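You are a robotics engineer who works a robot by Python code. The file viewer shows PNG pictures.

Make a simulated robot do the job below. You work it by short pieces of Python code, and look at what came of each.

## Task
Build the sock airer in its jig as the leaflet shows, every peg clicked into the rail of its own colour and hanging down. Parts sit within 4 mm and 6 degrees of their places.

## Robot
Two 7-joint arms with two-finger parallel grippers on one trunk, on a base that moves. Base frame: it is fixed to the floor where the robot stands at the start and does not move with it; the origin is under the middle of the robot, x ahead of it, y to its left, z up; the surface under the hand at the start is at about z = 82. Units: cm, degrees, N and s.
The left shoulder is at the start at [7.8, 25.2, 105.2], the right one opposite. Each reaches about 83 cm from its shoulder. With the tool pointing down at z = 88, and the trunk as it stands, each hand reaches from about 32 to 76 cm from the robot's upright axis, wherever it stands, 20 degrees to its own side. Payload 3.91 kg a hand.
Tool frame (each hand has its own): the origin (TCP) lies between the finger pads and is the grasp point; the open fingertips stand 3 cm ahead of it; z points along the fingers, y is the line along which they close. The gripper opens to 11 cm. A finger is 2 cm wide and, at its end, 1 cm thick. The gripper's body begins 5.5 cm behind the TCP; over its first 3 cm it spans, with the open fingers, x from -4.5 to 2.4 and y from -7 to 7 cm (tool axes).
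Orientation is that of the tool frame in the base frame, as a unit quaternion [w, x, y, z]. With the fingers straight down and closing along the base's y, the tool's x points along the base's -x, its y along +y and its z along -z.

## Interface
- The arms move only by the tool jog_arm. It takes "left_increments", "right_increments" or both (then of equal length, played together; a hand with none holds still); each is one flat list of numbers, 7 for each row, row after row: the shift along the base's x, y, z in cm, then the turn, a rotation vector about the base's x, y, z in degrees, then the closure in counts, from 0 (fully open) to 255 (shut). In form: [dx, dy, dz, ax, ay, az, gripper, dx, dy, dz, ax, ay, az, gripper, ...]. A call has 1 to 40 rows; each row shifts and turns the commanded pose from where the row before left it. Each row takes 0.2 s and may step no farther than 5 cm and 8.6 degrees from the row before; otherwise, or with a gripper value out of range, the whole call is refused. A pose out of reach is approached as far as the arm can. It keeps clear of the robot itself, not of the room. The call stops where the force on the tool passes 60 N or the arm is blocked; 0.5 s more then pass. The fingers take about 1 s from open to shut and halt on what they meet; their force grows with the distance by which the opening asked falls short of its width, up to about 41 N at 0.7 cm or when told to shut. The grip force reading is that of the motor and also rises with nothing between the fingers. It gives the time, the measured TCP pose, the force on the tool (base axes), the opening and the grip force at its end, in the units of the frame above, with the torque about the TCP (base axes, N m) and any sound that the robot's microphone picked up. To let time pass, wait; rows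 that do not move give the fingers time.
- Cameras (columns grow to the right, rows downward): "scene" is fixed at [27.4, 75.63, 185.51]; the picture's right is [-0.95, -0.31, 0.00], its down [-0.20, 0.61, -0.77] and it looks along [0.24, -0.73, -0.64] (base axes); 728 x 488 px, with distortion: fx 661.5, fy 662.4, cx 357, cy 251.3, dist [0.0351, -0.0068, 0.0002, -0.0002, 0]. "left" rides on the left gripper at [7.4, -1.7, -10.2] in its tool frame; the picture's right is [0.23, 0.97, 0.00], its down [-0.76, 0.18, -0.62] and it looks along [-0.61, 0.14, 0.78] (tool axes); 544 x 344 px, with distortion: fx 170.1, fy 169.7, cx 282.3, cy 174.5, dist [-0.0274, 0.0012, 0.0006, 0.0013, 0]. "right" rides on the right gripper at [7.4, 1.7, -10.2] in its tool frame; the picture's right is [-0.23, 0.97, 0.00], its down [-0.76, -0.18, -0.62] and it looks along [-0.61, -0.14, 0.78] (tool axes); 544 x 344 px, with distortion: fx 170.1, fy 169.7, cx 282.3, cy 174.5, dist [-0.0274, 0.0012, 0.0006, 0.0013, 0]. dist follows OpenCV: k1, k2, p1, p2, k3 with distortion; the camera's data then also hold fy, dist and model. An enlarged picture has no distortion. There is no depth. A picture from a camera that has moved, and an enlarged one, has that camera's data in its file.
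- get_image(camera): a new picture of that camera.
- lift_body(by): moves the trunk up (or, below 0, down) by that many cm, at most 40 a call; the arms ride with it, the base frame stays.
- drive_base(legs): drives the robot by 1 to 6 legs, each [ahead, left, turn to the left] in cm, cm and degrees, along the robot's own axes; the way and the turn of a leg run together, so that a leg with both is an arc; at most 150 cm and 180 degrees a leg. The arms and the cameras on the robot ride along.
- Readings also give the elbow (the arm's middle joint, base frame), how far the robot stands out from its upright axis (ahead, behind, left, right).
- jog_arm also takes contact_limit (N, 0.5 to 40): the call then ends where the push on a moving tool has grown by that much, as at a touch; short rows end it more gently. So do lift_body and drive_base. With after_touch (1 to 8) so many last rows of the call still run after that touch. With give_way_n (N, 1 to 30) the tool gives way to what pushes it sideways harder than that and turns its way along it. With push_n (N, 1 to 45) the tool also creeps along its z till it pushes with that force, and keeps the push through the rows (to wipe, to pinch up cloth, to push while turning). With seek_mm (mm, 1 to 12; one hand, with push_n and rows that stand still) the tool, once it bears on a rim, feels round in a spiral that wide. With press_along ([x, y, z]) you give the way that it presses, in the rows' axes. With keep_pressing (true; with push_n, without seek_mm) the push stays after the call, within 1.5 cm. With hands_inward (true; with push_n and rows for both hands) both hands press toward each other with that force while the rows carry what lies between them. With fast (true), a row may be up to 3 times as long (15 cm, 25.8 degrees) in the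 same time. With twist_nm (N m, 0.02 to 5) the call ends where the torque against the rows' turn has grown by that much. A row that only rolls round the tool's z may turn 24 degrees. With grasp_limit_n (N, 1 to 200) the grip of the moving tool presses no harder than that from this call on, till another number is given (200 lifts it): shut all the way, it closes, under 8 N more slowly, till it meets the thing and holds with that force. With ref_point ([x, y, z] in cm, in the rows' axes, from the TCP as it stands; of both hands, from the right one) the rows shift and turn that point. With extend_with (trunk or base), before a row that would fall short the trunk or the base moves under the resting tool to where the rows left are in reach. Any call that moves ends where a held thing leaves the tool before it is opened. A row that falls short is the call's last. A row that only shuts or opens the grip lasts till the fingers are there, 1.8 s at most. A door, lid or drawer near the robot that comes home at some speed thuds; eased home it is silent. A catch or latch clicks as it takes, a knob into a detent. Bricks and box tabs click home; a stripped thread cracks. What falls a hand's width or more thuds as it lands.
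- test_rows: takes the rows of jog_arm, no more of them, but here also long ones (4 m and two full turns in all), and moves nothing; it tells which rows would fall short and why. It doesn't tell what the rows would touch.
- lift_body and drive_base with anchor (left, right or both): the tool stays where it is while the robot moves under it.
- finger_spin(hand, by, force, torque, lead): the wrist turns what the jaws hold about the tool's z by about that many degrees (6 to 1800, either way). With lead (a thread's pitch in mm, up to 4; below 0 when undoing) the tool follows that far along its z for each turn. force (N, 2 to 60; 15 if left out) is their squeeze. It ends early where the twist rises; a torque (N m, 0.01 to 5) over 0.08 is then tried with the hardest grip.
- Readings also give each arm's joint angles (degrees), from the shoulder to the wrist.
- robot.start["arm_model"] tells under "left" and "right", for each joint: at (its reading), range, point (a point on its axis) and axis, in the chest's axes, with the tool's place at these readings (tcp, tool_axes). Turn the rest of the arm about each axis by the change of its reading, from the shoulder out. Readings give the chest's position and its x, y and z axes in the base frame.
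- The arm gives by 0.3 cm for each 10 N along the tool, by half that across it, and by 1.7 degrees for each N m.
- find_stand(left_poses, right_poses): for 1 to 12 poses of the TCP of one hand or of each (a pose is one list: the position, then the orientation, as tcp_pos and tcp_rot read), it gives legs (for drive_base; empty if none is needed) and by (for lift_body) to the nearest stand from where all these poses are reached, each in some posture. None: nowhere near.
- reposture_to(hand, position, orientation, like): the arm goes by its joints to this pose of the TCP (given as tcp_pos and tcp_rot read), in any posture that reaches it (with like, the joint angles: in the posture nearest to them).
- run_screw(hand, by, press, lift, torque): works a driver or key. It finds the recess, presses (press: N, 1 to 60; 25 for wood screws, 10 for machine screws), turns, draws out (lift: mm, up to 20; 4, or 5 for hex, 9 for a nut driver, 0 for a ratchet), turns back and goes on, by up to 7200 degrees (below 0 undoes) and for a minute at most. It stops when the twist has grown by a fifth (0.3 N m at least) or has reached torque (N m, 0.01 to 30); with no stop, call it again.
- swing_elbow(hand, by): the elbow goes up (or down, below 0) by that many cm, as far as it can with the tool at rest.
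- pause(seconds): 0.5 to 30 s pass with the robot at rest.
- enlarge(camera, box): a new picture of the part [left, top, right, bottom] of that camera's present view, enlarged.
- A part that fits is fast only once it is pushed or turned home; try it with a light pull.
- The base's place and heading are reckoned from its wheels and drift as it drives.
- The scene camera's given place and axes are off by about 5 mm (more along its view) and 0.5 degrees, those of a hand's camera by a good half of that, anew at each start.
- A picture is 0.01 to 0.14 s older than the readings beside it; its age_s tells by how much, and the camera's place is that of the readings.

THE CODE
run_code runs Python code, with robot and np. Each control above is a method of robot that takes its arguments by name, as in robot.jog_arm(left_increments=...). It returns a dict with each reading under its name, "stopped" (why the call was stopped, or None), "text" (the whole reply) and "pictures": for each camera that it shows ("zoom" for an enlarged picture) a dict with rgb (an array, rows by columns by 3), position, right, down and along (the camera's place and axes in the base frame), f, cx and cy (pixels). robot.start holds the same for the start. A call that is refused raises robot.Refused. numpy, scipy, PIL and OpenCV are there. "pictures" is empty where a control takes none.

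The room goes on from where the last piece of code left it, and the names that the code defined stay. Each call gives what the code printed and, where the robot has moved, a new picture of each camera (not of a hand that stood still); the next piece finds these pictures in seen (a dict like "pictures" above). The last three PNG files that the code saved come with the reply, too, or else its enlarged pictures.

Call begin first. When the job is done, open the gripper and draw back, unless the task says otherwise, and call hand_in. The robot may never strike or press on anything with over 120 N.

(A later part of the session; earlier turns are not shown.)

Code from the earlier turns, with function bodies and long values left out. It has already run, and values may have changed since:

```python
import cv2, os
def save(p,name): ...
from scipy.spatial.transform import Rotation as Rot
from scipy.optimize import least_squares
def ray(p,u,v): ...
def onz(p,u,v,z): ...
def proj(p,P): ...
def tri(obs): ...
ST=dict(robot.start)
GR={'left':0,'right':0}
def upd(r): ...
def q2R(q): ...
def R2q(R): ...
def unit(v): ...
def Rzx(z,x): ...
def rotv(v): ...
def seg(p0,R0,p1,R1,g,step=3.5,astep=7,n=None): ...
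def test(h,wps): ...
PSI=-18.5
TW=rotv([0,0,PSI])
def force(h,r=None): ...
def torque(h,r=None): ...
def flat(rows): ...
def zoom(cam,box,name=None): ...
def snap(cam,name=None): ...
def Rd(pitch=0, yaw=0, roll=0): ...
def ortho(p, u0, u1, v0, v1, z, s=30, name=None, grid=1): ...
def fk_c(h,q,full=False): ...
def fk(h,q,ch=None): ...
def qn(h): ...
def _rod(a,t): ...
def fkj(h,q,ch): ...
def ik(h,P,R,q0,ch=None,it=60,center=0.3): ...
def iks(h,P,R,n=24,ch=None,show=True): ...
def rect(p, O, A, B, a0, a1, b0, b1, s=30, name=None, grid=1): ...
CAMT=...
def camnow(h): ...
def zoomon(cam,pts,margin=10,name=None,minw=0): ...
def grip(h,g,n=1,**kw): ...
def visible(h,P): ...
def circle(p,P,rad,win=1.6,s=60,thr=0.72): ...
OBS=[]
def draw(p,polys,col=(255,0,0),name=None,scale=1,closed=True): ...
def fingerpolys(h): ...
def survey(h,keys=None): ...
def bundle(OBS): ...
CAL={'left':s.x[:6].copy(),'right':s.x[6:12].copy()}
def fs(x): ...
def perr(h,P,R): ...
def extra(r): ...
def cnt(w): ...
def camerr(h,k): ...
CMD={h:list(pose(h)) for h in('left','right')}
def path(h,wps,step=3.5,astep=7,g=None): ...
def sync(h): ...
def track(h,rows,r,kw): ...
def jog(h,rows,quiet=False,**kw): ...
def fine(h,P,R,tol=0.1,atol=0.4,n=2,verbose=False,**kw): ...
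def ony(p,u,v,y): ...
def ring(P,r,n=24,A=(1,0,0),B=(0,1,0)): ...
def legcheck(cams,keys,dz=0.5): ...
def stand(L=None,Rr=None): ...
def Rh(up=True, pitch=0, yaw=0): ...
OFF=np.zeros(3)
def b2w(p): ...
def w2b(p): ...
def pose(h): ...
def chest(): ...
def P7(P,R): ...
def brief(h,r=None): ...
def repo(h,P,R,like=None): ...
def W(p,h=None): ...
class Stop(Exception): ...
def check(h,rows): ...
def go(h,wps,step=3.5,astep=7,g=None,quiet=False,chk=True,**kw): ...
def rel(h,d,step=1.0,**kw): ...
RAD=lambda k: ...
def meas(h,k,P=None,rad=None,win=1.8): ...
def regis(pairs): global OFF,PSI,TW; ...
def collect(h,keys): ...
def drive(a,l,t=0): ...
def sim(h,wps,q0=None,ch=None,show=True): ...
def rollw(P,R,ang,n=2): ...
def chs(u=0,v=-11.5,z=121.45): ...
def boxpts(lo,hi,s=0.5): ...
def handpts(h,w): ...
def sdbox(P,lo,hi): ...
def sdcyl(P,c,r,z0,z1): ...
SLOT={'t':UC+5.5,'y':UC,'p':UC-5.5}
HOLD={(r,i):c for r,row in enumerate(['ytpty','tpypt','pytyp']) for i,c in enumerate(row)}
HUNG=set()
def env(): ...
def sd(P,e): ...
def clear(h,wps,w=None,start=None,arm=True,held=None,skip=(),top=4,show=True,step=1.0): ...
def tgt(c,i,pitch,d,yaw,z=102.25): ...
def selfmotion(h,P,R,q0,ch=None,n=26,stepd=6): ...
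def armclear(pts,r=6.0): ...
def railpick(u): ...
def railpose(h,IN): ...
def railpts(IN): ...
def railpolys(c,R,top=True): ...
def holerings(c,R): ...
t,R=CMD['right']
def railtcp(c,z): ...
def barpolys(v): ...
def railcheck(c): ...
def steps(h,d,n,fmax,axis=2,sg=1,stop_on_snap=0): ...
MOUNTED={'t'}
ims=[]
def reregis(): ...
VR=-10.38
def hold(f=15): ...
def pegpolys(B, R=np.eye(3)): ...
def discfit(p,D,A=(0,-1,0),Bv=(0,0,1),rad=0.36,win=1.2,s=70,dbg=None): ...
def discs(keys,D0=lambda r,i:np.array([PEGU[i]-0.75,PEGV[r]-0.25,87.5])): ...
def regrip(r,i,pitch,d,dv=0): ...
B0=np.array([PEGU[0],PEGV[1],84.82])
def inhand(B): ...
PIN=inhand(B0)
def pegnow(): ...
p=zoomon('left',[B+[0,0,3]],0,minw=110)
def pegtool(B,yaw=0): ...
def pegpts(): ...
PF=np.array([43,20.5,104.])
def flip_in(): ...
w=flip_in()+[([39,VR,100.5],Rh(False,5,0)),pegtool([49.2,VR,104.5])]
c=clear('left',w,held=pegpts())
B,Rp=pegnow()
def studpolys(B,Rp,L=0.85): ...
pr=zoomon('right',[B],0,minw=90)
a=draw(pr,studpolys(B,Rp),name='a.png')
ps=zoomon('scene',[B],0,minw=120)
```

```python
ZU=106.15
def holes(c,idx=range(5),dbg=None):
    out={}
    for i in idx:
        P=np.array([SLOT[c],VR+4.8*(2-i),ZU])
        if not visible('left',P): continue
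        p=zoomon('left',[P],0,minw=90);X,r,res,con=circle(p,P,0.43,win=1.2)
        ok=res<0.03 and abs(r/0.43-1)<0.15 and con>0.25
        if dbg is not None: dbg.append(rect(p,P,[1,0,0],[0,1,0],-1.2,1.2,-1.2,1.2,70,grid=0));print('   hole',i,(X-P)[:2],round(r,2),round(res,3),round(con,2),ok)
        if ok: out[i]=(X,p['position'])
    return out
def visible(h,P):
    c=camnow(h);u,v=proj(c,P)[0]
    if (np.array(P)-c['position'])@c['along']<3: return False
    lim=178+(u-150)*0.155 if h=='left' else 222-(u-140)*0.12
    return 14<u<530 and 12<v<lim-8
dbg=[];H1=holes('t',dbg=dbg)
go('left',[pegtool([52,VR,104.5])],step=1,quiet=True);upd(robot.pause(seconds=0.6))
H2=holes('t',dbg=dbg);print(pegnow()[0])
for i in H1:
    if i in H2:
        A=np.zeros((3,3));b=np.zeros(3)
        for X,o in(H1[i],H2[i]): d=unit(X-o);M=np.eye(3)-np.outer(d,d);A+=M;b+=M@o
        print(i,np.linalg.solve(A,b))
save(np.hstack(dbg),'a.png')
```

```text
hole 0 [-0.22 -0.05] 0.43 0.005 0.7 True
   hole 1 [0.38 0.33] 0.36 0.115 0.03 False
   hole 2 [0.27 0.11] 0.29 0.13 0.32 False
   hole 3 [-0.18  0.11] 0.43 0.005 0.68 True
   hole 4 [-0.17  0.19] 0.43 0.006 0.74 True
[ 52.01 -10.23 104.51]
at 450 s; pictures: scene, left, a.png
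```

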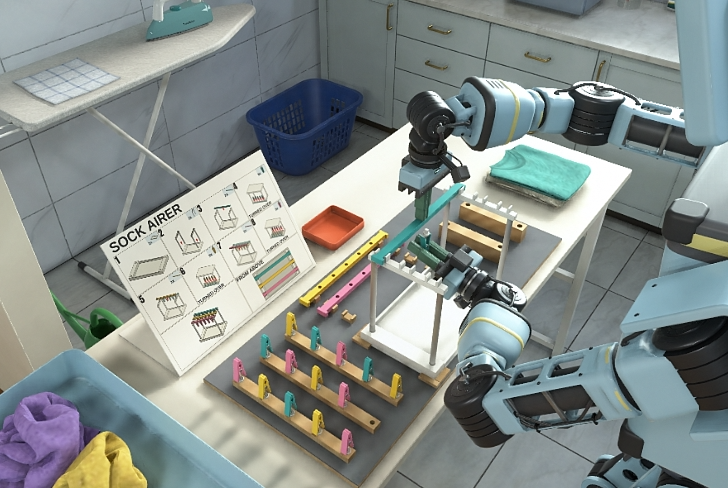

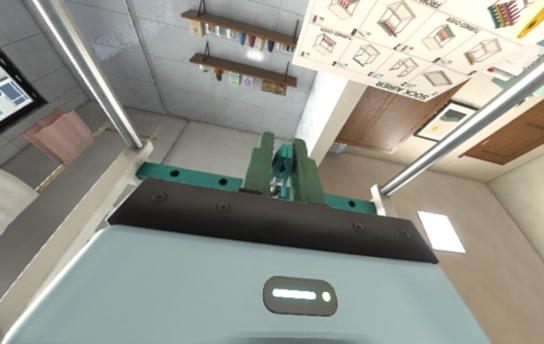

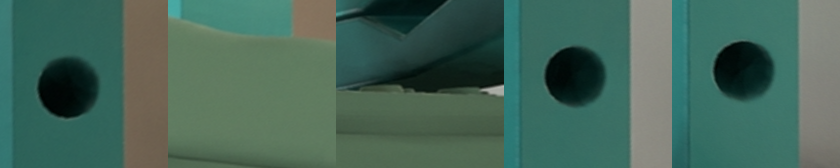

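```python
def visible(h,P):
    c=camnow(h);u,v=proj(c,P)[0]
    if (np.array(P)-c['position'])@c['along']<3: return False
    lim=178+(u-150)*0.155 if h=='left' else 222-(u-140)*0.12
    return 14<u<530 and 12<v<lim-4
def railfit(c,H,zprior=106.3,zs=0.15):
    def f(x):
        out=[]
        for i,(X,o) in H.items():
            d=unit(X-o);w=x+[0,4.8*(2-i),0]-o;out+=list((w-d*(w@d))/0.03)
        return np.r_[out,(x[2]-zprior)/zs]
    o=least_squares(f,[SLOT[c],VR,ZU]);return o.x,np.abs(o.fun[:-1]).max()*0.03
print(railfit('t',H1))
H2=holes('t',dbg=[]);C,e=railfit('t',H2);print(C,e)
tgtB=C+[0,0,-1.35]
P,R=pegtool(tgtB);go('left',[(P,R)],step=0.5,quiet=True);fine('left',P,R,verbose=True)
print(pegnow()[0],tgtB)
B,Rp=pegnow();pr=zoomon('right',[B],0,minw=90);draw(pr,studpolys(B,Rp),name='a.png')
r=rel('left',[0,0,1.0],step=0.15,contact_limit=4);print(pegnow()[0]);brief('right')
```

```text
(array([ 53.2 , -10.3 , 106.32]), np.float64(0.019208534189202098))
   hole 0 [-0.23  0.03] 0.43 0.007 0.64 True
   hole 1 [-0.77 -0.41] 0.29 0.102 0.1 False
   hole 2 [ 0.31 -0.  ] 0.48 0.09 0.28 False
   hole 3 [-0.17  0.29] 0.42 0.005 0.61 True
   hole 4 [-0.15  0.4 ] 0.42 0.007 0.71 True
[ 53.23 -10.14 106.43] 0.03282867432945302
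  end [-0.01  0.04  0.04] [ 0.27  0.23 -0.06]
[ 53.23 -10.16 105.04] [ 53.23 -10.14 105.08]
   >> stopped in row 5 (left hand): the force on the tool changed by as much as was asked; the commanded pose now lies on the row's line, as far along as the tool got
L t=452 [ 53.08 -10.16 101.4 ] z [0.97 0.   0.26] F [ 0.1  0.7 -1.8] T [-0.02 -0.02 -0.02] open 1.55 gf 41.0 q [54, 13, -86, 85, -60, -77, 104] stopped in row 5 (left hand): the force on the tool changed by as much as was asked; the commanded pose now lies on the row's line, as far along as the tool got
[ 53.21 -10.16 105.47]
R t=452 [ 53.48 -10.45 110.66] z [ 0.01  0.   -1.  ] F [0.1 0.  2.1] T [ 0.04 -0.04  0.01] open 0.01 gf 31.8 q [98, 0, -84, 55, -93, 95, -125] stopped in row 5 (left hand): the force on the tool changed by as much as was asked; the commanded pose now lies on the row's line, as far along as the tool got
at 452 s; pictures: scene, left, a.png
```

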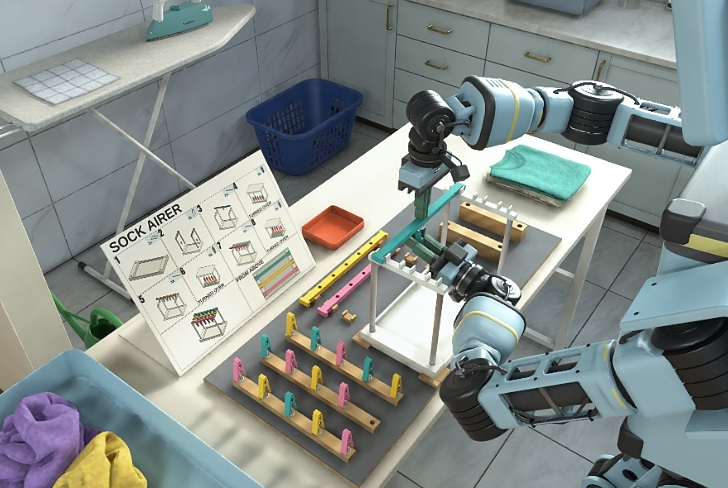

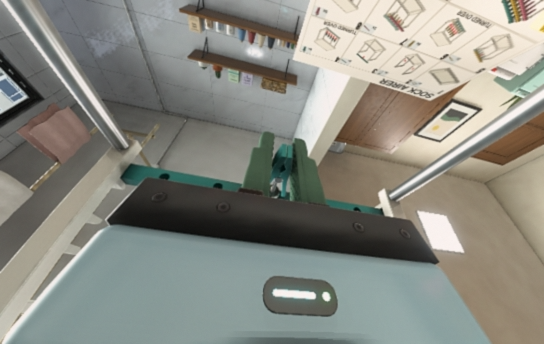

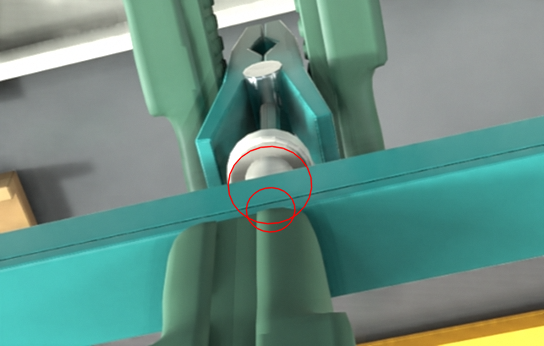

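```python
sync('right');upd(robot.pause(seconds=0.6))
B,Rp=pegnow();print('B',B)
H3=holes('t',dbg=[]);print(railfit('t',H3))
pr=zoomon('right',[B],0,minw=90);t,R=pose('right');zt=t[2]-3.0;print('tip z',zt)
a=ortho(pr,51,55,-12.4,-8.4,zt-1.4-0.85,110,grid=0.5);b=ortho(pr,51,55,-12.4,-8.4,zt-1.4,110,grid=0.5)
save(np.hstack([a,b]),'a.png')
ims=[]
for v in(3.9,-24.7):
    p=zoomon('right',[[53.25,v,zt]],0,minw=90);ims.append(ortho(p,51,55,v-2,v+2,zt,110,grid=0.5))
save(np.hstack(ims),'b.png')
p=zoomon('left',[B-[0,0,2]],0,minw=100);draw(p,pegpolys(B,Rp),name='c.png',scale=1.5);
```

```text
B [ 53.18 -10.15 105.4 ]
Traceback (most recent call last):
  File "code78", line 3, in <module>
    H3=holes('t',dbg=[]);print(railfit('t',H3))
                               ~~~~~~~^^^^^^^^
  File "code77", line 12, in railfit
    o=least_squares(f,[SLOT[c],VR,ZU]);return o.x,np.abs(o.fun[:-1]).max()*0.03
                                                  ~~~~~~~~~~~~~~~~~~~~~~^^
ValueError: zero-size array to reduction operation maximum which has no identity
at 453 s; pictures: scene
```

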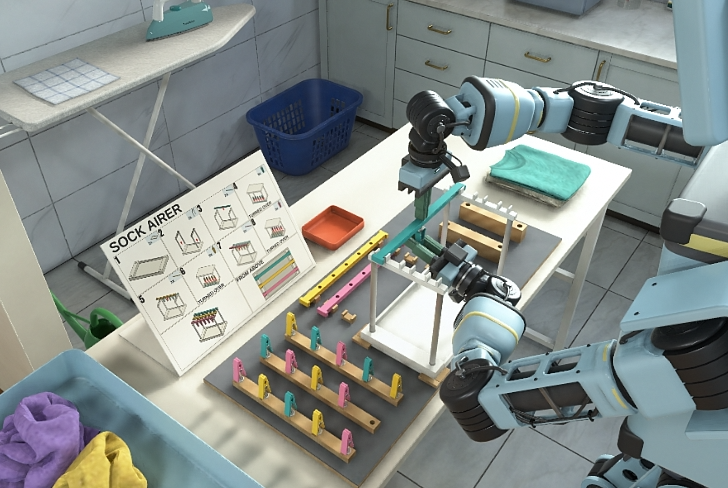

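```python
def holes(c,idx=range(5),dbg=None):
    out={}
    for i in idx:
        P=np.array([SLOT[c],VR+4.8*(2-i),ZU]);u,v=proj(camnow('left'),P)[0]
        if not(20<u<520 and 15<v<178+(u-150)*0.155+3) or (c,i) in HUNG: continue
        p=zoomon('left',[P],0,minw=90);X,r,res,con=circle(p,P,0.43,win=1.2)
        ok=res<0.02 and abs(r/0.43-1)<0.1 and con>0.25
        if dbg is not None: dbg.append(rect(p,P,[1,0,0],[0,1,0],-1.2,1.2,-1.2,1.2,70,grid=0));print('   hole',i,(X-P)[:2],round(r,2),round(res,3),round(con,2),ok)
        if ok: out[i]=(X,p['position'])
    return out
H3=holes('t',dbg=[])
if H3: print(railfit('t',H3))
pr=zoomon('right',[B],0,minw=90);t,R=pose('right');zt=t[2]-3.0;print('tip z',zt)
a=ortho(pr,51,55,-12.4,-8.4,zt-1.4-0.85,110,grid=0.5);b=ortho(pr,51,55,-12.4,-8.4,zt-1.4,110,grid=0.5)
save(np.hstack([a,b]),'a.png')
ims=[]
for v in(3.9,-24.7):
    p=zoomon('right',[[53.25,v,zt]],0,minw=90);ims.append(ortho(p,51,55,v-2,v+2,zt,110,grid=0.5))
save(np.hstack(ims),'b.png')
p=zoomon('left',[B-[0,0,2]],0,minw=100);draw(p,pegpolys(B,Rp),name='c.png',scale=1.5);
```

```text
hole 0 [-0.27 -0.11] 0.44 0.077 0.33 False
   hole 1 [-0.02 -0.62] 0.33 0.103 0.1 False
   hole 2 [0.13 0.65] 0.45 0.09 0.16 False
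   hole 3 [-0.12  0.16] 0.35 0.057 0.29 False
   hole 4 [-0.12  0.26] 0.36 0.048 0.44 False
tip z 107.49999999999999
at 453 s; pictures: a.png, b.png, c.png
```

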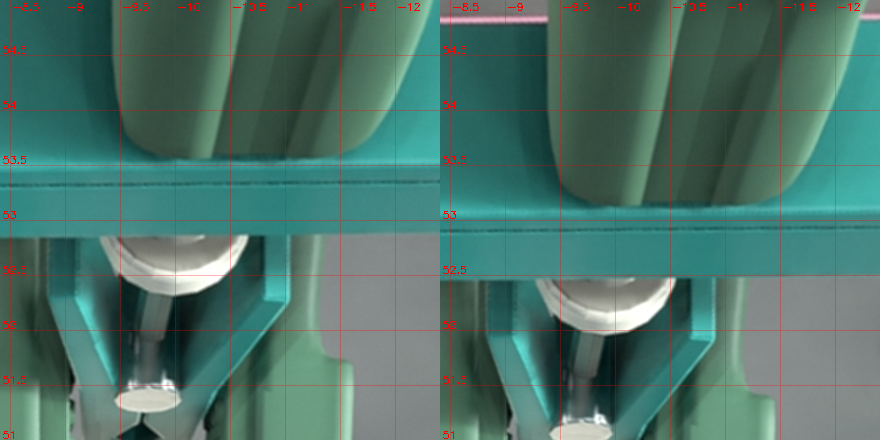

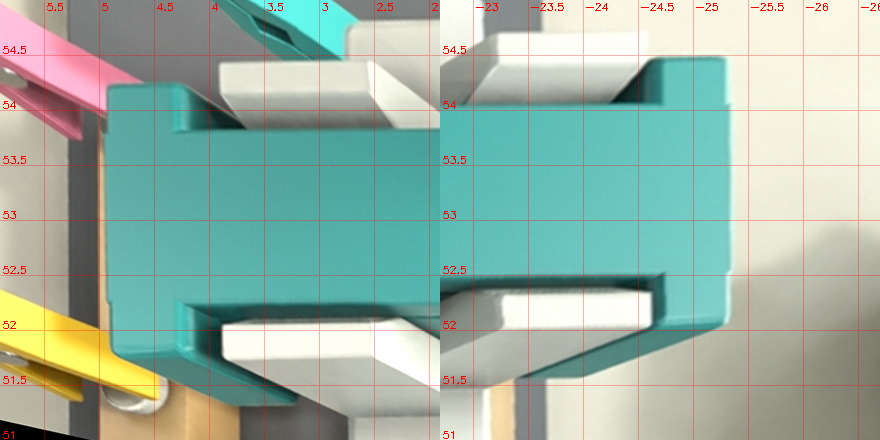

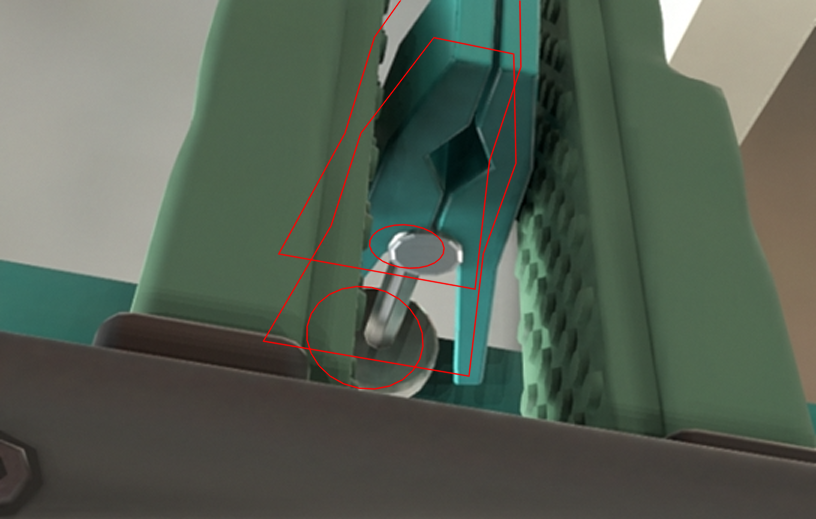

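```python
def press(f=22):
    r=jog('right',[[0]*6+[GR['right']]]*5,push_n=f,keep_pressing=True)
press(22)
rel('left',[0,0,-0.25],quiet=True);rel('left',[0.08,-0.2,0],quiet=True);upd(robot.pause(seconds=0.5));brief('right');print(pegnow()[0])
def seek(f=10,mm=3):
    r=jog('left',[[0]*6+[GR['left']]]*3,push_n=f,seek_mm=mm,press_along=[0,0,1]);print(pegnow()[0]);brief('right');return r
r=seek(10,3)
B,Rp=pegnow();pr=zoomon('right',[B],0,minw=90,name='a.png');ps=zoomon('scene',[B],0,minw=120,name='b.png')
p=zoomon('left',[B-[0,0,2]],0,minw=100);draw(p,pegpolys(B,Rp),name='c.png',scale=1.5);
```

```text
R t=454 [ 53.27 -10.65 110.37] z [ 0.01  0.01 -1.  ] F [ 1.  -2.4 24.6] T [-0.08  0.05  0.08] open 0.01 gf 32.2 q [98, 0, -84, 54, -93, 95, -125] 
R t=456 [ 53.26 -10.65 110.38] z [ 0.01  0.01 -1.  ] F [ 0.8 -0.2 22.3] T [-0.05  0.08  0.02] open 0.01 gf 32.0 q [98, 0, -84, 54, -93, 95, -125] 
[ 53.34 -10.36 105.15]
   >> the left tool went since the first touch: [0.01, 0.03, 0.46] | heard: snap | stopped in row 3 (left hand): it sank and bears again, or is held from two sides; the commanded pose is now the measured one
L t=459 [ 53.22 -10.24 102.11] z [0.97 0.   0.26] F [ 1.2 -1.  -4.3] T [0.04 0.01 0.02] open 1.55 gf 41.2 q [54, 13, -85, 86, -59, -76, 102] stopped in row 3 (left hand): it sank and bears again, or is held from two sides; the commanded pose is now the measured one
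[ 53.37 -10.26 106.18]
R t=459 [ 53.26 -10.63 110.38] z [ 0.01  0.01 -1.  ] F [ 0.9 -0.3 23.1] T [-0.04  0.08 -0.01] open 0.01 gf 31.9 q [98, 0, -84, 54, -93, 95, -125] stopped in row 3 (left hand): it sank and bears again, or is held from two sides; the commanded pose is now the measured one
at 459 s; pictures: scene, left, a.png, b.png, c.png
```

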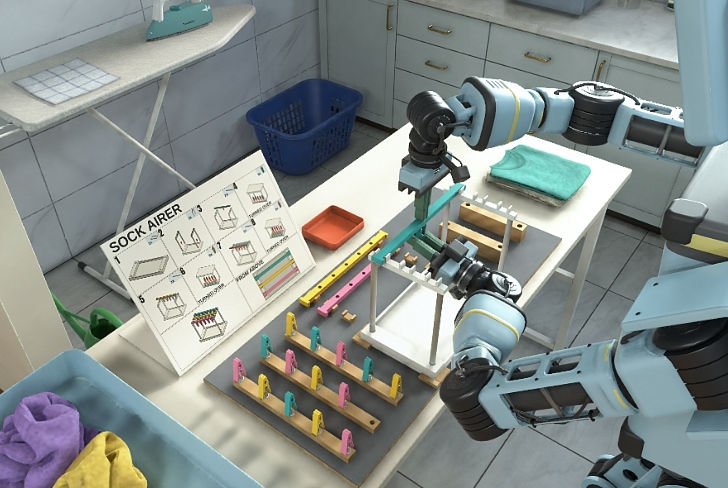

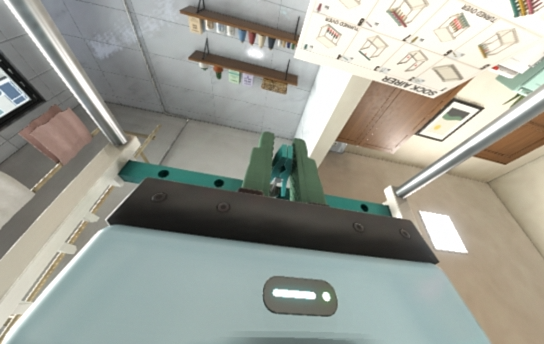

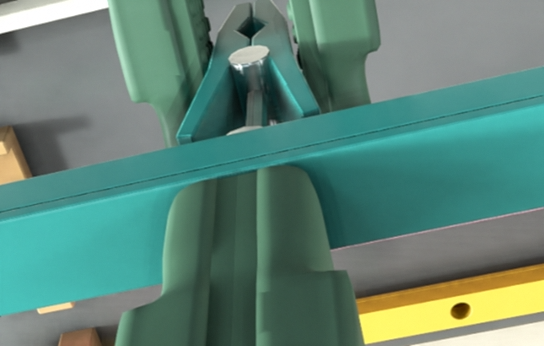

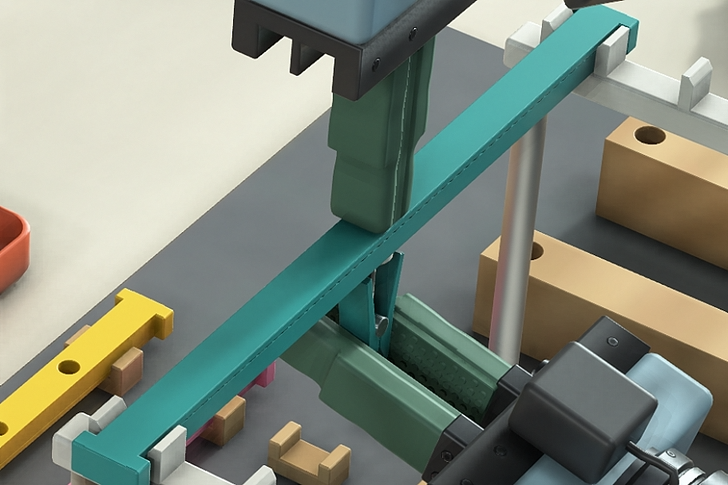

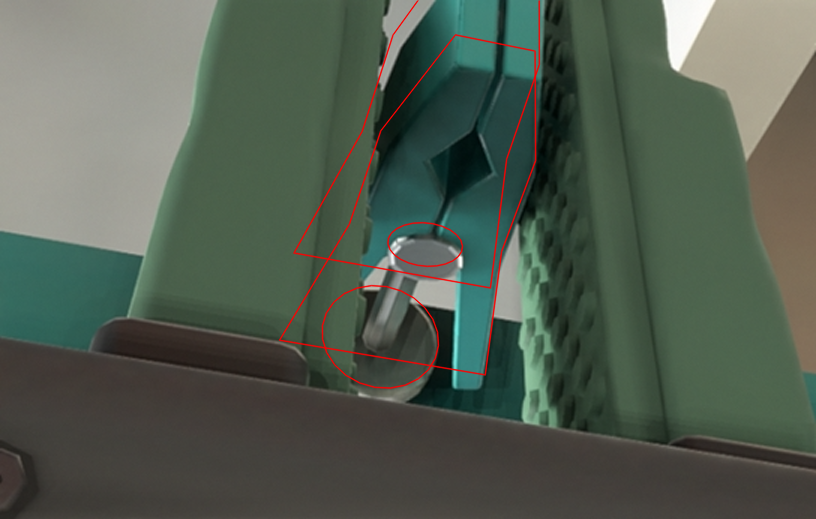

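```python
for h in('left','right'):
    D={}
    for o in OBS:
        if o['h']==h: D[tuple(o['tp'].round(2))]=(o['tR'].T@(o['cp']-o['tp']),o['tR'].T@o['cR'])
    A=np.array([v[0] for v in D.values()]);Rm=Rot.from_matrix([v[1] for v in D.values()]).mean()
    print(h,len(A),A.mean(0),A.std(0),CAMT[h]['p'],np.degrees((Rot.from_matrix([v[1] for v in D.values()])*Rm.inv()).as_rotvec()).std(0))
    CAMT[h]['p']=A.mean(0);CAMT[h]['R']=Rm.as_matrix()
steps('left',[0,0,-0.2],4,3.0,sg=1)
rel('left',[0,0,0.25],quiet=True);upd(robot.pause(seconds=0.5));brief('left')
grip('left',cnt(2.8),n=2);sync('left')
HUNG.add(('t',2))
```

```text
left 6 [  7.35  -1.62 -10.34] [0.08 0.07 0.09] [  7.38  -1.68 -10.32] [0.09 0.09 0.05]
right 14 [  7.37   1.77 -10.26] [0.09 0.07 0.07] [  7.32   1.87 -10.36] [0.08 0.08 0.09]
   [ 53.22 -10.25 102.09] [ 2.7 -0.1  3.2] [0.01 0.13 0.01]
L t=460 [ 53.2  -10.23 102.09] z [0.97 0.   0.25] F [ 1.5 -0.9 -2.4] T [ 0.03  0.03 -0.02] open 1.55 gf 40.9 q [54, 13, -85, 86, -59, -76, 102] 
L t=461 [ 53.12 -10.26 102.16] z [0.97 0.   0.25] F [-0.1 -0.1  0.6] T [0.01 0.01 0.02] open 2.75 gf 0.0 q [54, 13, -85, 86, -59, -76, 102]
at 461 s; pictures: scene, left
```

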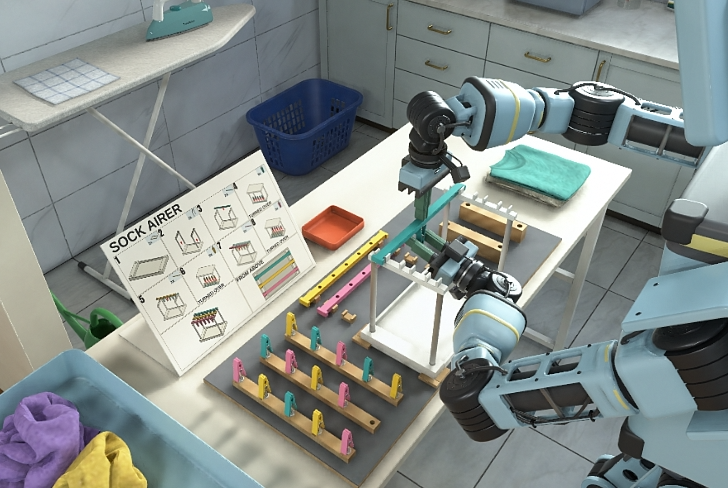

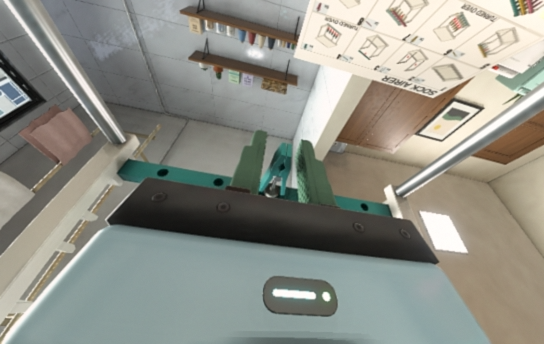

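```python
for h in('left','right'): CAMT[h]['p']=np.array([7.36,-1.72 if h=='left' else 1.72,-10.28])
_W1=W
def W(p,h=None):
    q=_W1(p,h)
    if h in('left','right'):
        t,R=pose(h);c=CAL[h];q['position']=t+R@(CAMT[h]['p']+c[:3]);M=R@rotv(c[3:])@CAMT[h]['R']
        q['right'],q['down'],q['along']=M[:,0],M[:,1],M[:,2]
    return q
def rotW(a,c):
    global TW,OFF,PSI
    Rz=rotv([0,0,a]);t=np.array(c)-Rz@np.array(c);TW=TW@Rz.T;OFF=Rz@OFF+t;PSI-=a
    for h in CMD: CMD[h]=[Rz@CMD[h][0]+t,Rz@CMD[h][1]]
rotW(-0.38,[53.25,-10.3,0])
PEGU=[42.37+6.5*i for i in range(5)];PEGV=[12.77,20.27,27.77];VR=-10.25;ZU=106.3
def exit_path():
    return [([34.5,-3,100.5],Rh(False,0,-30)),([34.5,13,101],Rh(False,0,-30)),(PF,Rh(False,0,0))]+rollw(PF,Rh(False,0),180)
t,R=CMD['left']
w=[(t-5*R[:,2],R),([39,VR,100.5],Rh(False,5,0))]+exit_path()
assert clear('left',w)>0.3
go('left',w[:1],step=1.2,quiet=True);go('left',w[1:],step=3.5,astep=8)
def toppose(r,i,pitch,d=1.5):
    R=Rh(True,-pitch);s_,c_=np.sin(np.radians(pitch)),np.cos(np.radians(pitch))
    G=np.array([PEGU[i],PEGV[r],87.5+(3-d)*s_+1.05*c_]);return G-d*R[:,2],R
P,R=toppose(0,1,75)
w=[([46,18,104],Rh(True,-40)),(P+[0,0,7],R)]
assert clear('left',w+[(P,R)],3.0,skip=('peg01','pegw01'))>0.5
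go('left',w,g=cnt(3.0),step=3,astep=7);upd(robot.pause(seconds=0.6))
for k in((1,0),):
    Hh=np.array([PEGU[0],PEGV[1],84.82]);print(meas('left','s',Hh,0.475,1.2))
B=np.array([PEGU[1],PEGV[0],84.82]);p=zoomon('left',[B+[0,0,3]],0,minw=100);draw(p,pegpolys(B),name='a.png',scale=1.4)
zoom('scene',[360,180,500,300],'b.png');
```

```text
clear: finger-hungwt2 0.3@0, finger-hungt2 0.4@0, finger-legNL 1.7@3, finger-railt 2.5@0
L t=471 [ 42.9   20.46 104.18] z [ 1. -0.  0.] F [-0.4  0.1 -0.5] T [ 0.02 -0.02  0.02] open 2.75 gf 0.1 q [74, 71, -111, 128, -47, -70, -61] 
clear: finger-strip0 2.8@2, body-barL 3.2@1, finger-peg11 3.8@2, finger-pegw11 3.9@2
L t=474 [48.43 12.7  97.57] z [ 0.27 -0.   -0.96] F [-0.   0.9 -0.1] T [ 0.01 -0.01  0.01] open 3.07 gf 0.0 q [98, 46, -109, 103, 72, -64, -118] 
[42.35 20.26 84.82]
at 474 s; pictures: scene, left, a.png, b.png
```

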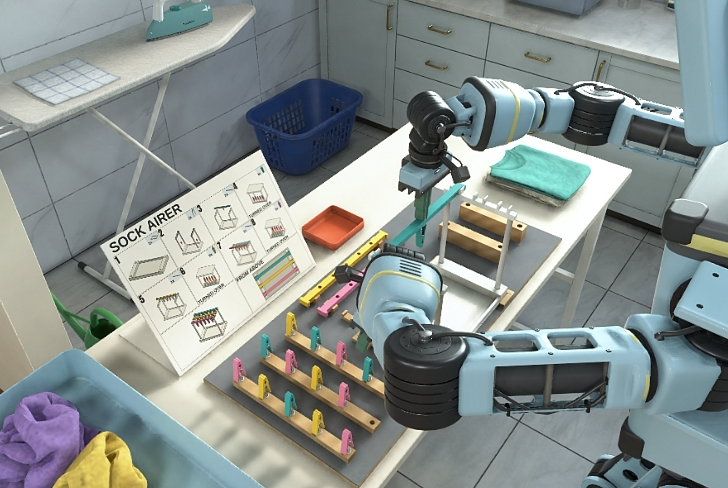

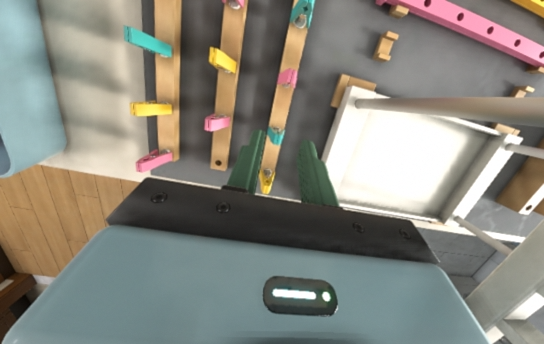

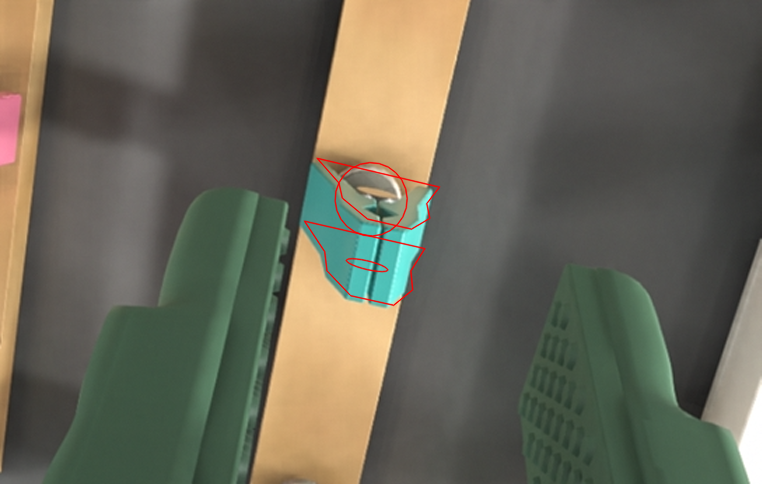

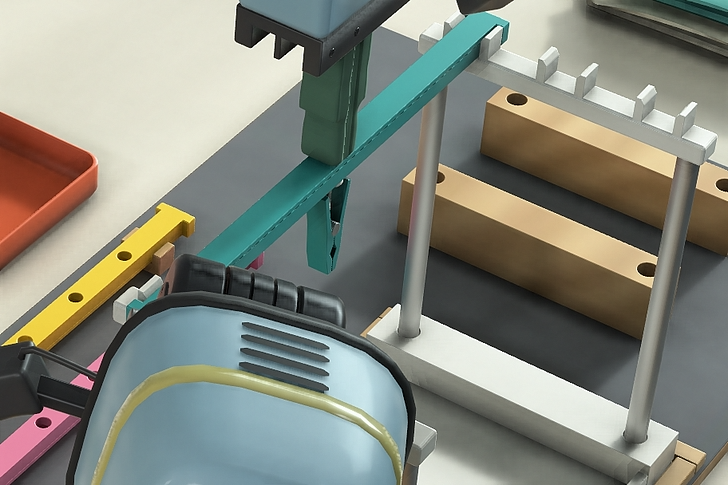

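```python
ZH=84.82
def pick_top(r,i,pitch):
    global PIN
    P,R=toppose(r,i,pitch)
    go('left',[(P+[0,0,1.2],R)],step=1.5,quiet=True,chk=False)
    go('left',[(P,R)],step=0.4,quiet=True,chk=False);fine('left',P,R,tol=0.15)
    if np.linalg.norm(force('left'))>4: raise Stop('force before grip')
    grip('left',255,n=3)
    if not 1.25<ST['left_opening']<1.9: raise Stop('bad grip')
    PIN=inhand(np.array([PEGU[i],PEGV[r],ZH]));PIN[0][1]=0.0
    B,Rp=pegnow();a=draw(zoomon('left',[B+[0,0,3]],0,minw=100),pegpolys(B,Rp))
    HOLD.pop((r,i))
    rel('left',[0,0,1.5],step=0.4,quiet=True);rel('left',[0,0,6.5],step=2,quiet=True)
    B,Rp=pegnow();b=draw(zoomon('left',[B+[0,0,3]],0,minw=100),pegpolys(B,Rp));save(np.hstack([a,b]),'a.png')
def uptool(B):
    R=PIN[1].T;return np.array(B,float)-R@PIN[0],R
pick_top(0,1,75)
S=np.array([PEGU[0],PEGV[1],ZH])
w=[uptool(S+[0,0,8]),uptool(S+[0,0,3.5])]
clear('left',w,held=pegpts());go('left',w,step=2.5);upd(robot.pause(seconds=0.5))
B,Rp=pegnow();print(B,meas('left','s',S,0.475,1.2))
draw(zoomon('left',[B],0,minw=100),pegpolys(B,Rp)+[ring(S,0.475)],name='b.png',scale=1.4);
```

```text
L t=479 [48.37 12.69 90.63] z [ 0.26 -0.   -0.97] F [ 0.2 -0.  -0.3] T [-0.02 -0.02  0.02] open 1.56 gf 41.1 q [91, 44, -110, 97, 67, -58, -118] 
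clear: held-strip1 2.7@1, body-barL 3.2@0, held-peg11 3.7@0, held-peg00 3.7@0
L t=483 [41.79 20.43 94.11] z [ 0.26 -0.   -0.97] F [ 0.1 -0.7  0.2] T [0.04 0.   0.01] open 1.56 gf 41.2 q [96, 62, -112, 114, 66, -60, -121] 
[42.26 20.44 88.34] None
at 483 s; pictures: scene, left, a.png, b.png
```

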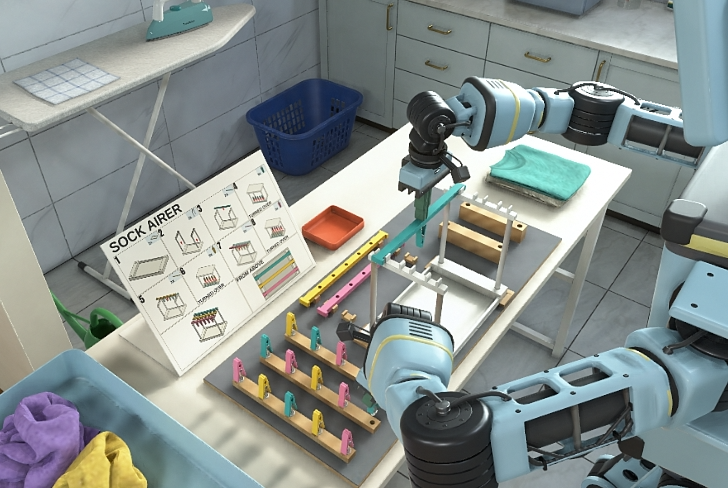

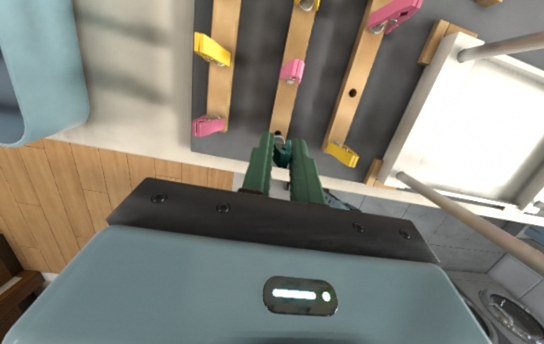

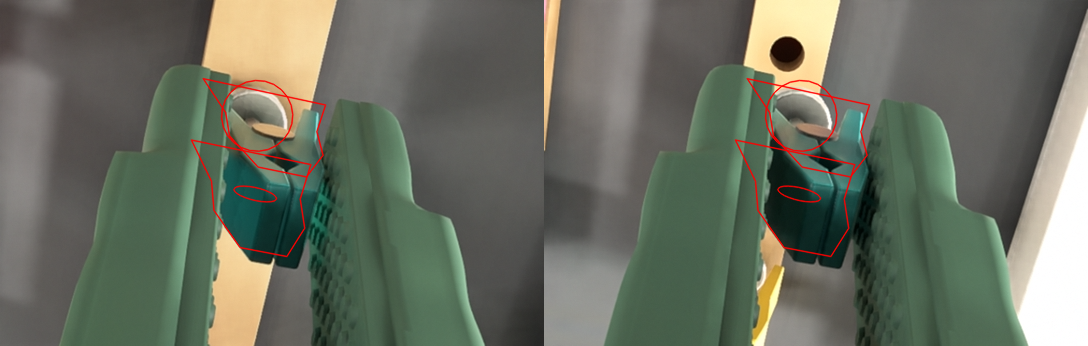

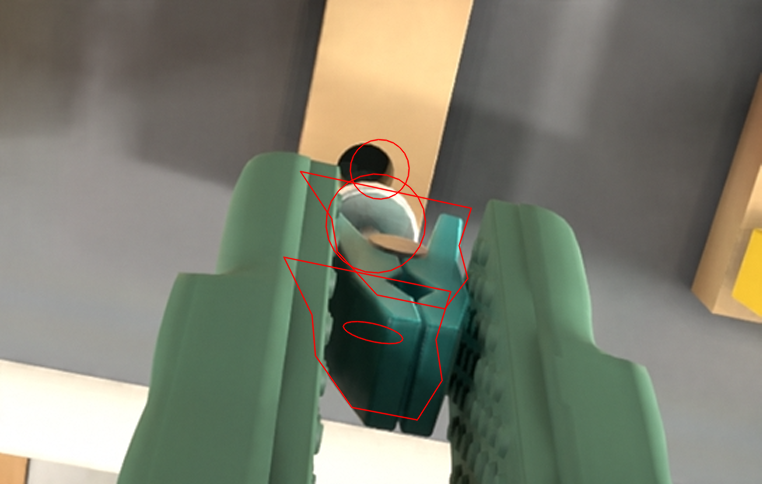

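```python
def place_station(S):
    go('left',[uptool(S+[0,0,6.5])],step=2.5,quiet=True);upd(robot.pause(seconds=0.5))
    X=meas('left','s',S,0.475,1.2);B,Rp=pegnow();print('hole',X,'peg',B)
    if X is None: raise Stop('no hole')
    sync_=np.array([X[0]+0.06-B[0],X[1]-B[1],S[2]+1.25-B[2]])
    rel('left',sync_,step=1.2,quiet=True)
    r=jog('left',[[0]*6+[255]]*3,push_n=6,seek_mm=3,press_along=[0,0,-1]);B,Rp=pegnow();print('seated',B-S)
    draw(zoomon('left',[B+[0,0,2]],0,minw=100),pegpolys(B,Rp),name='b.png')
    if B[2]-S[2]>0.3: raise Stop('not seated')
place_station(S)
```

```text
hole [42.26 20.3  84.82] peg [42.29 20.15 91.52]
   >> the left tool went since the first touch: [0.06, -0.37, -0.77] | stopped in row 3 (left hand): it sank and bears again, or is held from two sides; the commanded pose is now the measured one
L t=493 [42.13 20.18 90.65] z [ 0.25  0.01 -0.97] F [-1.   1.1  1. ] T [ 0.06  0.   -0.01] open 1.55 gf 41.1 q [91, 59, -113, 110, 62, -58, -119] stopped in row 3 (left hand): it sank and bears again, or is held from two sides; the commanded pose is now the measured one
seated [0.24 0.   0.02]
at 493 s; pictures: scene, left, b.png
```

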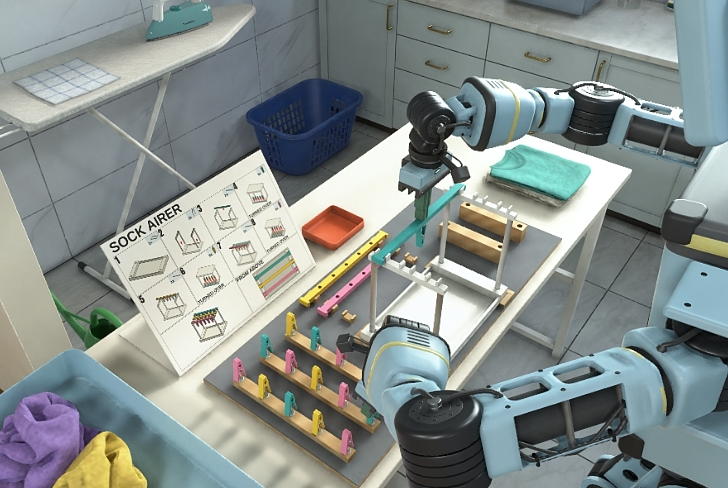

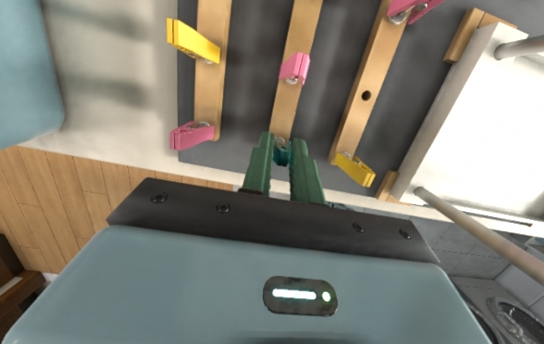

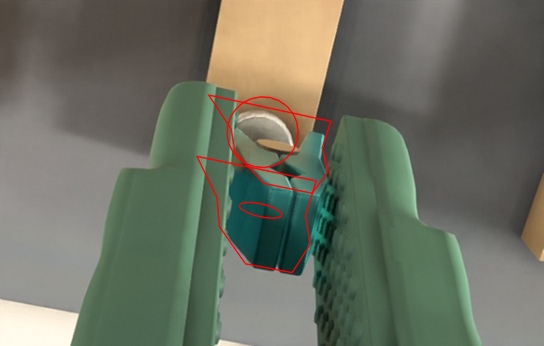

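```python
DISC=np.array([-0.62,0,2.85])
def discray(B,Rp,dbg=None):
    D=B+Rp@DISC;p=zoomon('left',[D],0,minw=90)
    X,rad,res,con=discfit(p,D,A=-Rp[:,1],Bv=Rp[:,2],win=0.9,dbg=dbg)
    ok=res<0.03 and con>15 and 0.3<rad<0.44
    d=unit(X-p['position']);w=p['position']+d*((D-p['position'])@d)-D
    print('   disc off',X-D,'min',w,round(rad,2),round(res,3),round(con),ok)
    return (X-D,w) if ok else None
def release_up():
    grip('left',cnt(3.2),n=2,quiet=True);sync('left');rel('left',[0,0,4.5],step=1.5,quiet=True)
def regrip_station(r,i,pitch,d,dz=0.0):
    global PIN
    P,R=regrip(r,i,pitch,d);P=P+[0,0,dz];B=np.array([PEGU[i],PEGV[r],ZH]);back=5.0-d
    w=[(P-back*R[:,2]+[0,0,5],R),(P-back*R[:,2],R)]
    if clear('left',w+[(P,R)],3.2,skip=('peg%d%d'%(r,i),'pegw%d%d'%(r,i)))<0.35: raise Stop('clearance')
    go('left',w,g=cnt(3.2),step=2,astep=6,quiet=True);upd(robot.pause(seconds=0.5))
    dbg=[];o=discray(B,np.eye(3),dbg)
    if o is None: save(np.hstack(dbg),'a.png');raise Stop('no disc')
    if np.linalg.norm(o[1])>0.5: raise Stop('peg off')
    B=B+o[1];t=pose('left')[0]
    rel('left',P+o[1]-t,step=0.8,quiet=True);fine('left',P+o[1],R,tol=0.15)
    if np.linalg.norm(force('left'))>4: raise Stop('force before grip')
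    grip('left',255,n=3)
    if not 1.25<ST['left_opening']<1.9: raise Stop('bad grip')
    PIN=inhand(B);PIN[0][1]=0.0;HOLD.pop((r,i),None)
    rel('left',[0,0,1.5],step=0.4,quiet=True);rel('left',[0,0,4],step=1.5,quiet=True);upd(robot.pause(seconds=0.5))
    B,Rp=pegnow();o=discray(B,Rp,dbg)
    if o is not None and np.linalg.norm(o[1])<0.35: PIN[0]=PIN[0]+pose('left')[1].T@o[1]
    B,Rp=pegnow();print('PIN',PIN[0])
    a=draw(zoomon('left',[B+[0,0,3]],0,minw=100),pegpolys(B,Rp));k=np.vstack(dbg);k=cv2.resize(k,(int(k.shape[1]*a.shape[0]/k.shape[0]),a.shape[0]))
    save(np.hstack([a,k]),'a.png')
release_up();HOLD[(1,0)]='t'
regrip_station(1,0,15,0.2)
```

```text
clear: finger-strip1 2.2@2, motor-board 2.7@2, finger-peg11 3.0@2, finger-pegw11 3.3@2
   disc off [ 0.    0.08 -0.07] min [-0.03  0.09 -0.04] 0.37 0.007 76 True
L t=501 [42.09 20.32 88.69] z [ 0.97  0.   -0.26] F [-0.3 -0.2  1. ] T [-0.   -0.02  0.01] open 1.6 gf 41.0 q [62, 61, -113, 112, -44, -66, -54] 
   disc off [ 0.   -0.09  0.01] min [ 0.   -0.09  0.01] 0.39 0.006 36 True
PIN [-3.7   0.09  1.25]
at 504 s; pictures: scene, left, a.png
```

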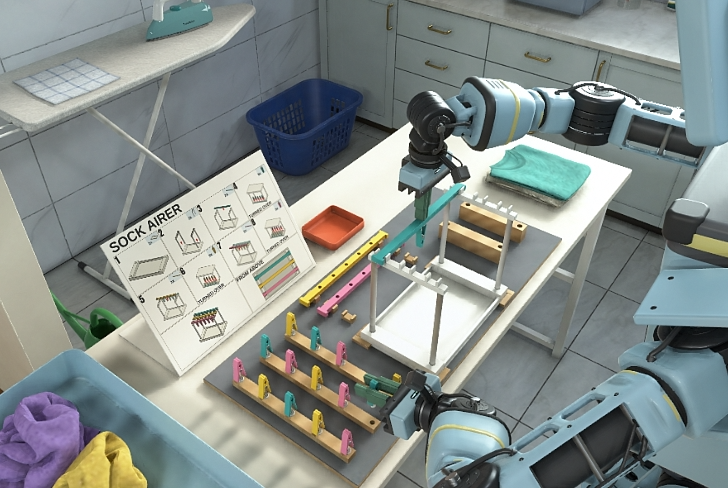

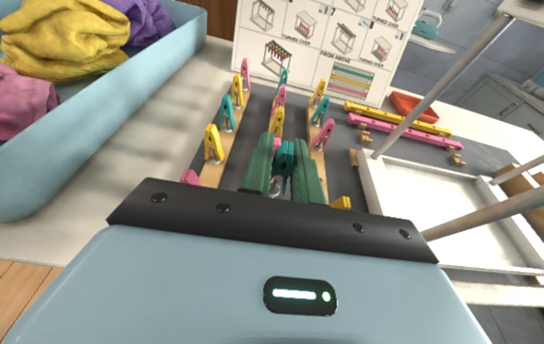

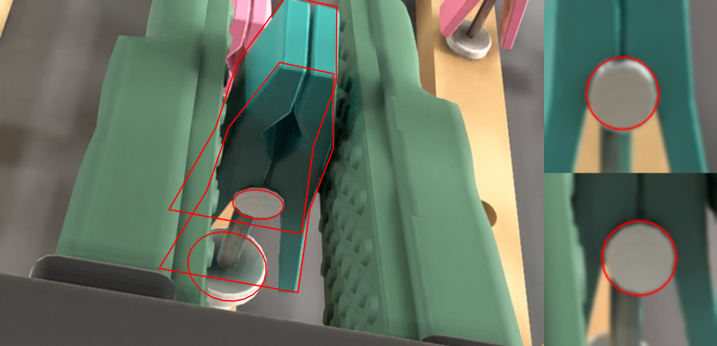

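```python
_env0=env
def env():
    E=_env0()
    for n,v in(('L',3.13),('R',-23.87)):
        E['bar'+n]=('b',[39.55,v-0.75,105.0],[55.95,v+0.75,107.6]);E['legN'+n]=('c',[40.55,v],0.6,85,105);E['legF'+n]=('c',[54.95,v],0.6,85,105)
    for c in MOUNTED: E['rail'+c]=('b',[SLOT[c]-0.8,-25.5,106.3],[SLOT[c]+0.8,4.9,107.5])
    for c,i in HUNG:
        v=VR+4.8*(2-i);E['hung%s%d'%(c,i)]=('b',[SLOT[c]-0.6,v-0.75,100.6],[SLOT[c]+0.6,v+0.75,106]);E['hungw%s%d'%(c,i)]=('b',[SLOT[c]-0.7,v-1.15,104],[SLOT[c]+0.7,v+1.15,106])
    return E
ZA=104.7
def inway(c,i):
    v=VR+4.8*(2-i);u=SLOT[c];sg=np.sign(2-i);yaw=4*sg if i in(0,4) and c!='p' else 0
    if c=='t' and i in(0,4):
        vm=VR+6.3*sg
        return yaw,[[46,VR+4*sg,ZA],[u-2.0,vm,ZA]],[[u,vm,ZA],[u,v,ZA]]
    if c=='t': return yaw,[[46,v,ZA],[u-2.0,v,ZA]],[[u,v,ZA]]
    if c=='y': return yaw,[[39.5,VR+np.clip(v-VR,-8,8),ZA],[u-2.0,v,ZA]],[[u,v,ZA]]
    return yaw,[[37.5,v,ZA],[u-2.0,v,ZA]],[[u,v,ZA]]
def carry_in(c,i):
    yaw,A,Bw=inway(c,i)
    mid=[([39,VR,100.5],Rh(False,5,0))] if c=='t' else []
    w=flip_in()+mid+[pegtool(a,yaw) for a in A]
    w2=[pegtool(b,yaw) for b in Bw]
    if clear('left',w+w2,held=pegpts())<0.3: raise Stop('clearance')
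    go('left',w[:3],step=3,astep=8,quiet=True);go('left',w[3:-1],step=2.5,astep=5,quiet=True);go('left',w[-1:],step=1.2,astep=4,quiet=True)
    upd(robot.pause(seconds=0.5))
    if np.linalg.norm(force('left'))>3.5: raise Stop('touching')
    H=holes(c)
    if not H: raise Stop('no holes')
    C,e=railfit(c,H,106.35,0.1);off=C-[SLOT[c],VR,ZU];print('   holes',list(H),'rail off',off,round(e,3))
    if np.linalg.norm(off[:2])>0.6 or e>0.08: raise Stop('rail fit')
    return off
def slide_under(c,i,off):
    yaw,A,Bw=inway(c,i)
    # steps from where the camera saw the rail
    base=CMD['left'][0]-pose('left')[0]
    w=[]
    for b in Bw:
        P,R=pegtool(np.array(b)+off,yaw);w.append((P+0.6*base,R))
    P,R=w[-1];w.append((P+[0,0,0.45],R))
    go('left',w,step=0.6,quiet=True,chk=False);upd(robot.pause(seconds=0.5))
    B,Rp=pegnow();print('   peg vs hole',B-(np.array([SLOT[c],VR+4.8*(2-i),ZU])+off),'F',force('left').round(1),'R',force('right').round(1))
    if np.linalg.norm(force('left'))>3.5: raise Stop('touching')
off=carry_in('t',4);slide_under('t',4,off)
B,Rp=pegnow();draw(zoomon('right',[B],0,minw=90),studpolys(B,Rp),name='a.png');draw(zoomon('scene',[B],0,minw=120),studpolys(B,Rp),name='b.png');
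```

```text
clear: held-railt 0.7@8, body-legNR 0.7@9, neck-legNR 0.9@9, finger-legFR 1.4@9
   holes [0, 1] rail off [ 0.15 -0.01 -0.  ] 0.018
   peg vs hole [ 0.1   0.12 -1.17] F [0.4 0.1 0.4] R [ 0.6  0.1 22.6]
at 520 s; pictures: scene, left, a.png, b.png
```

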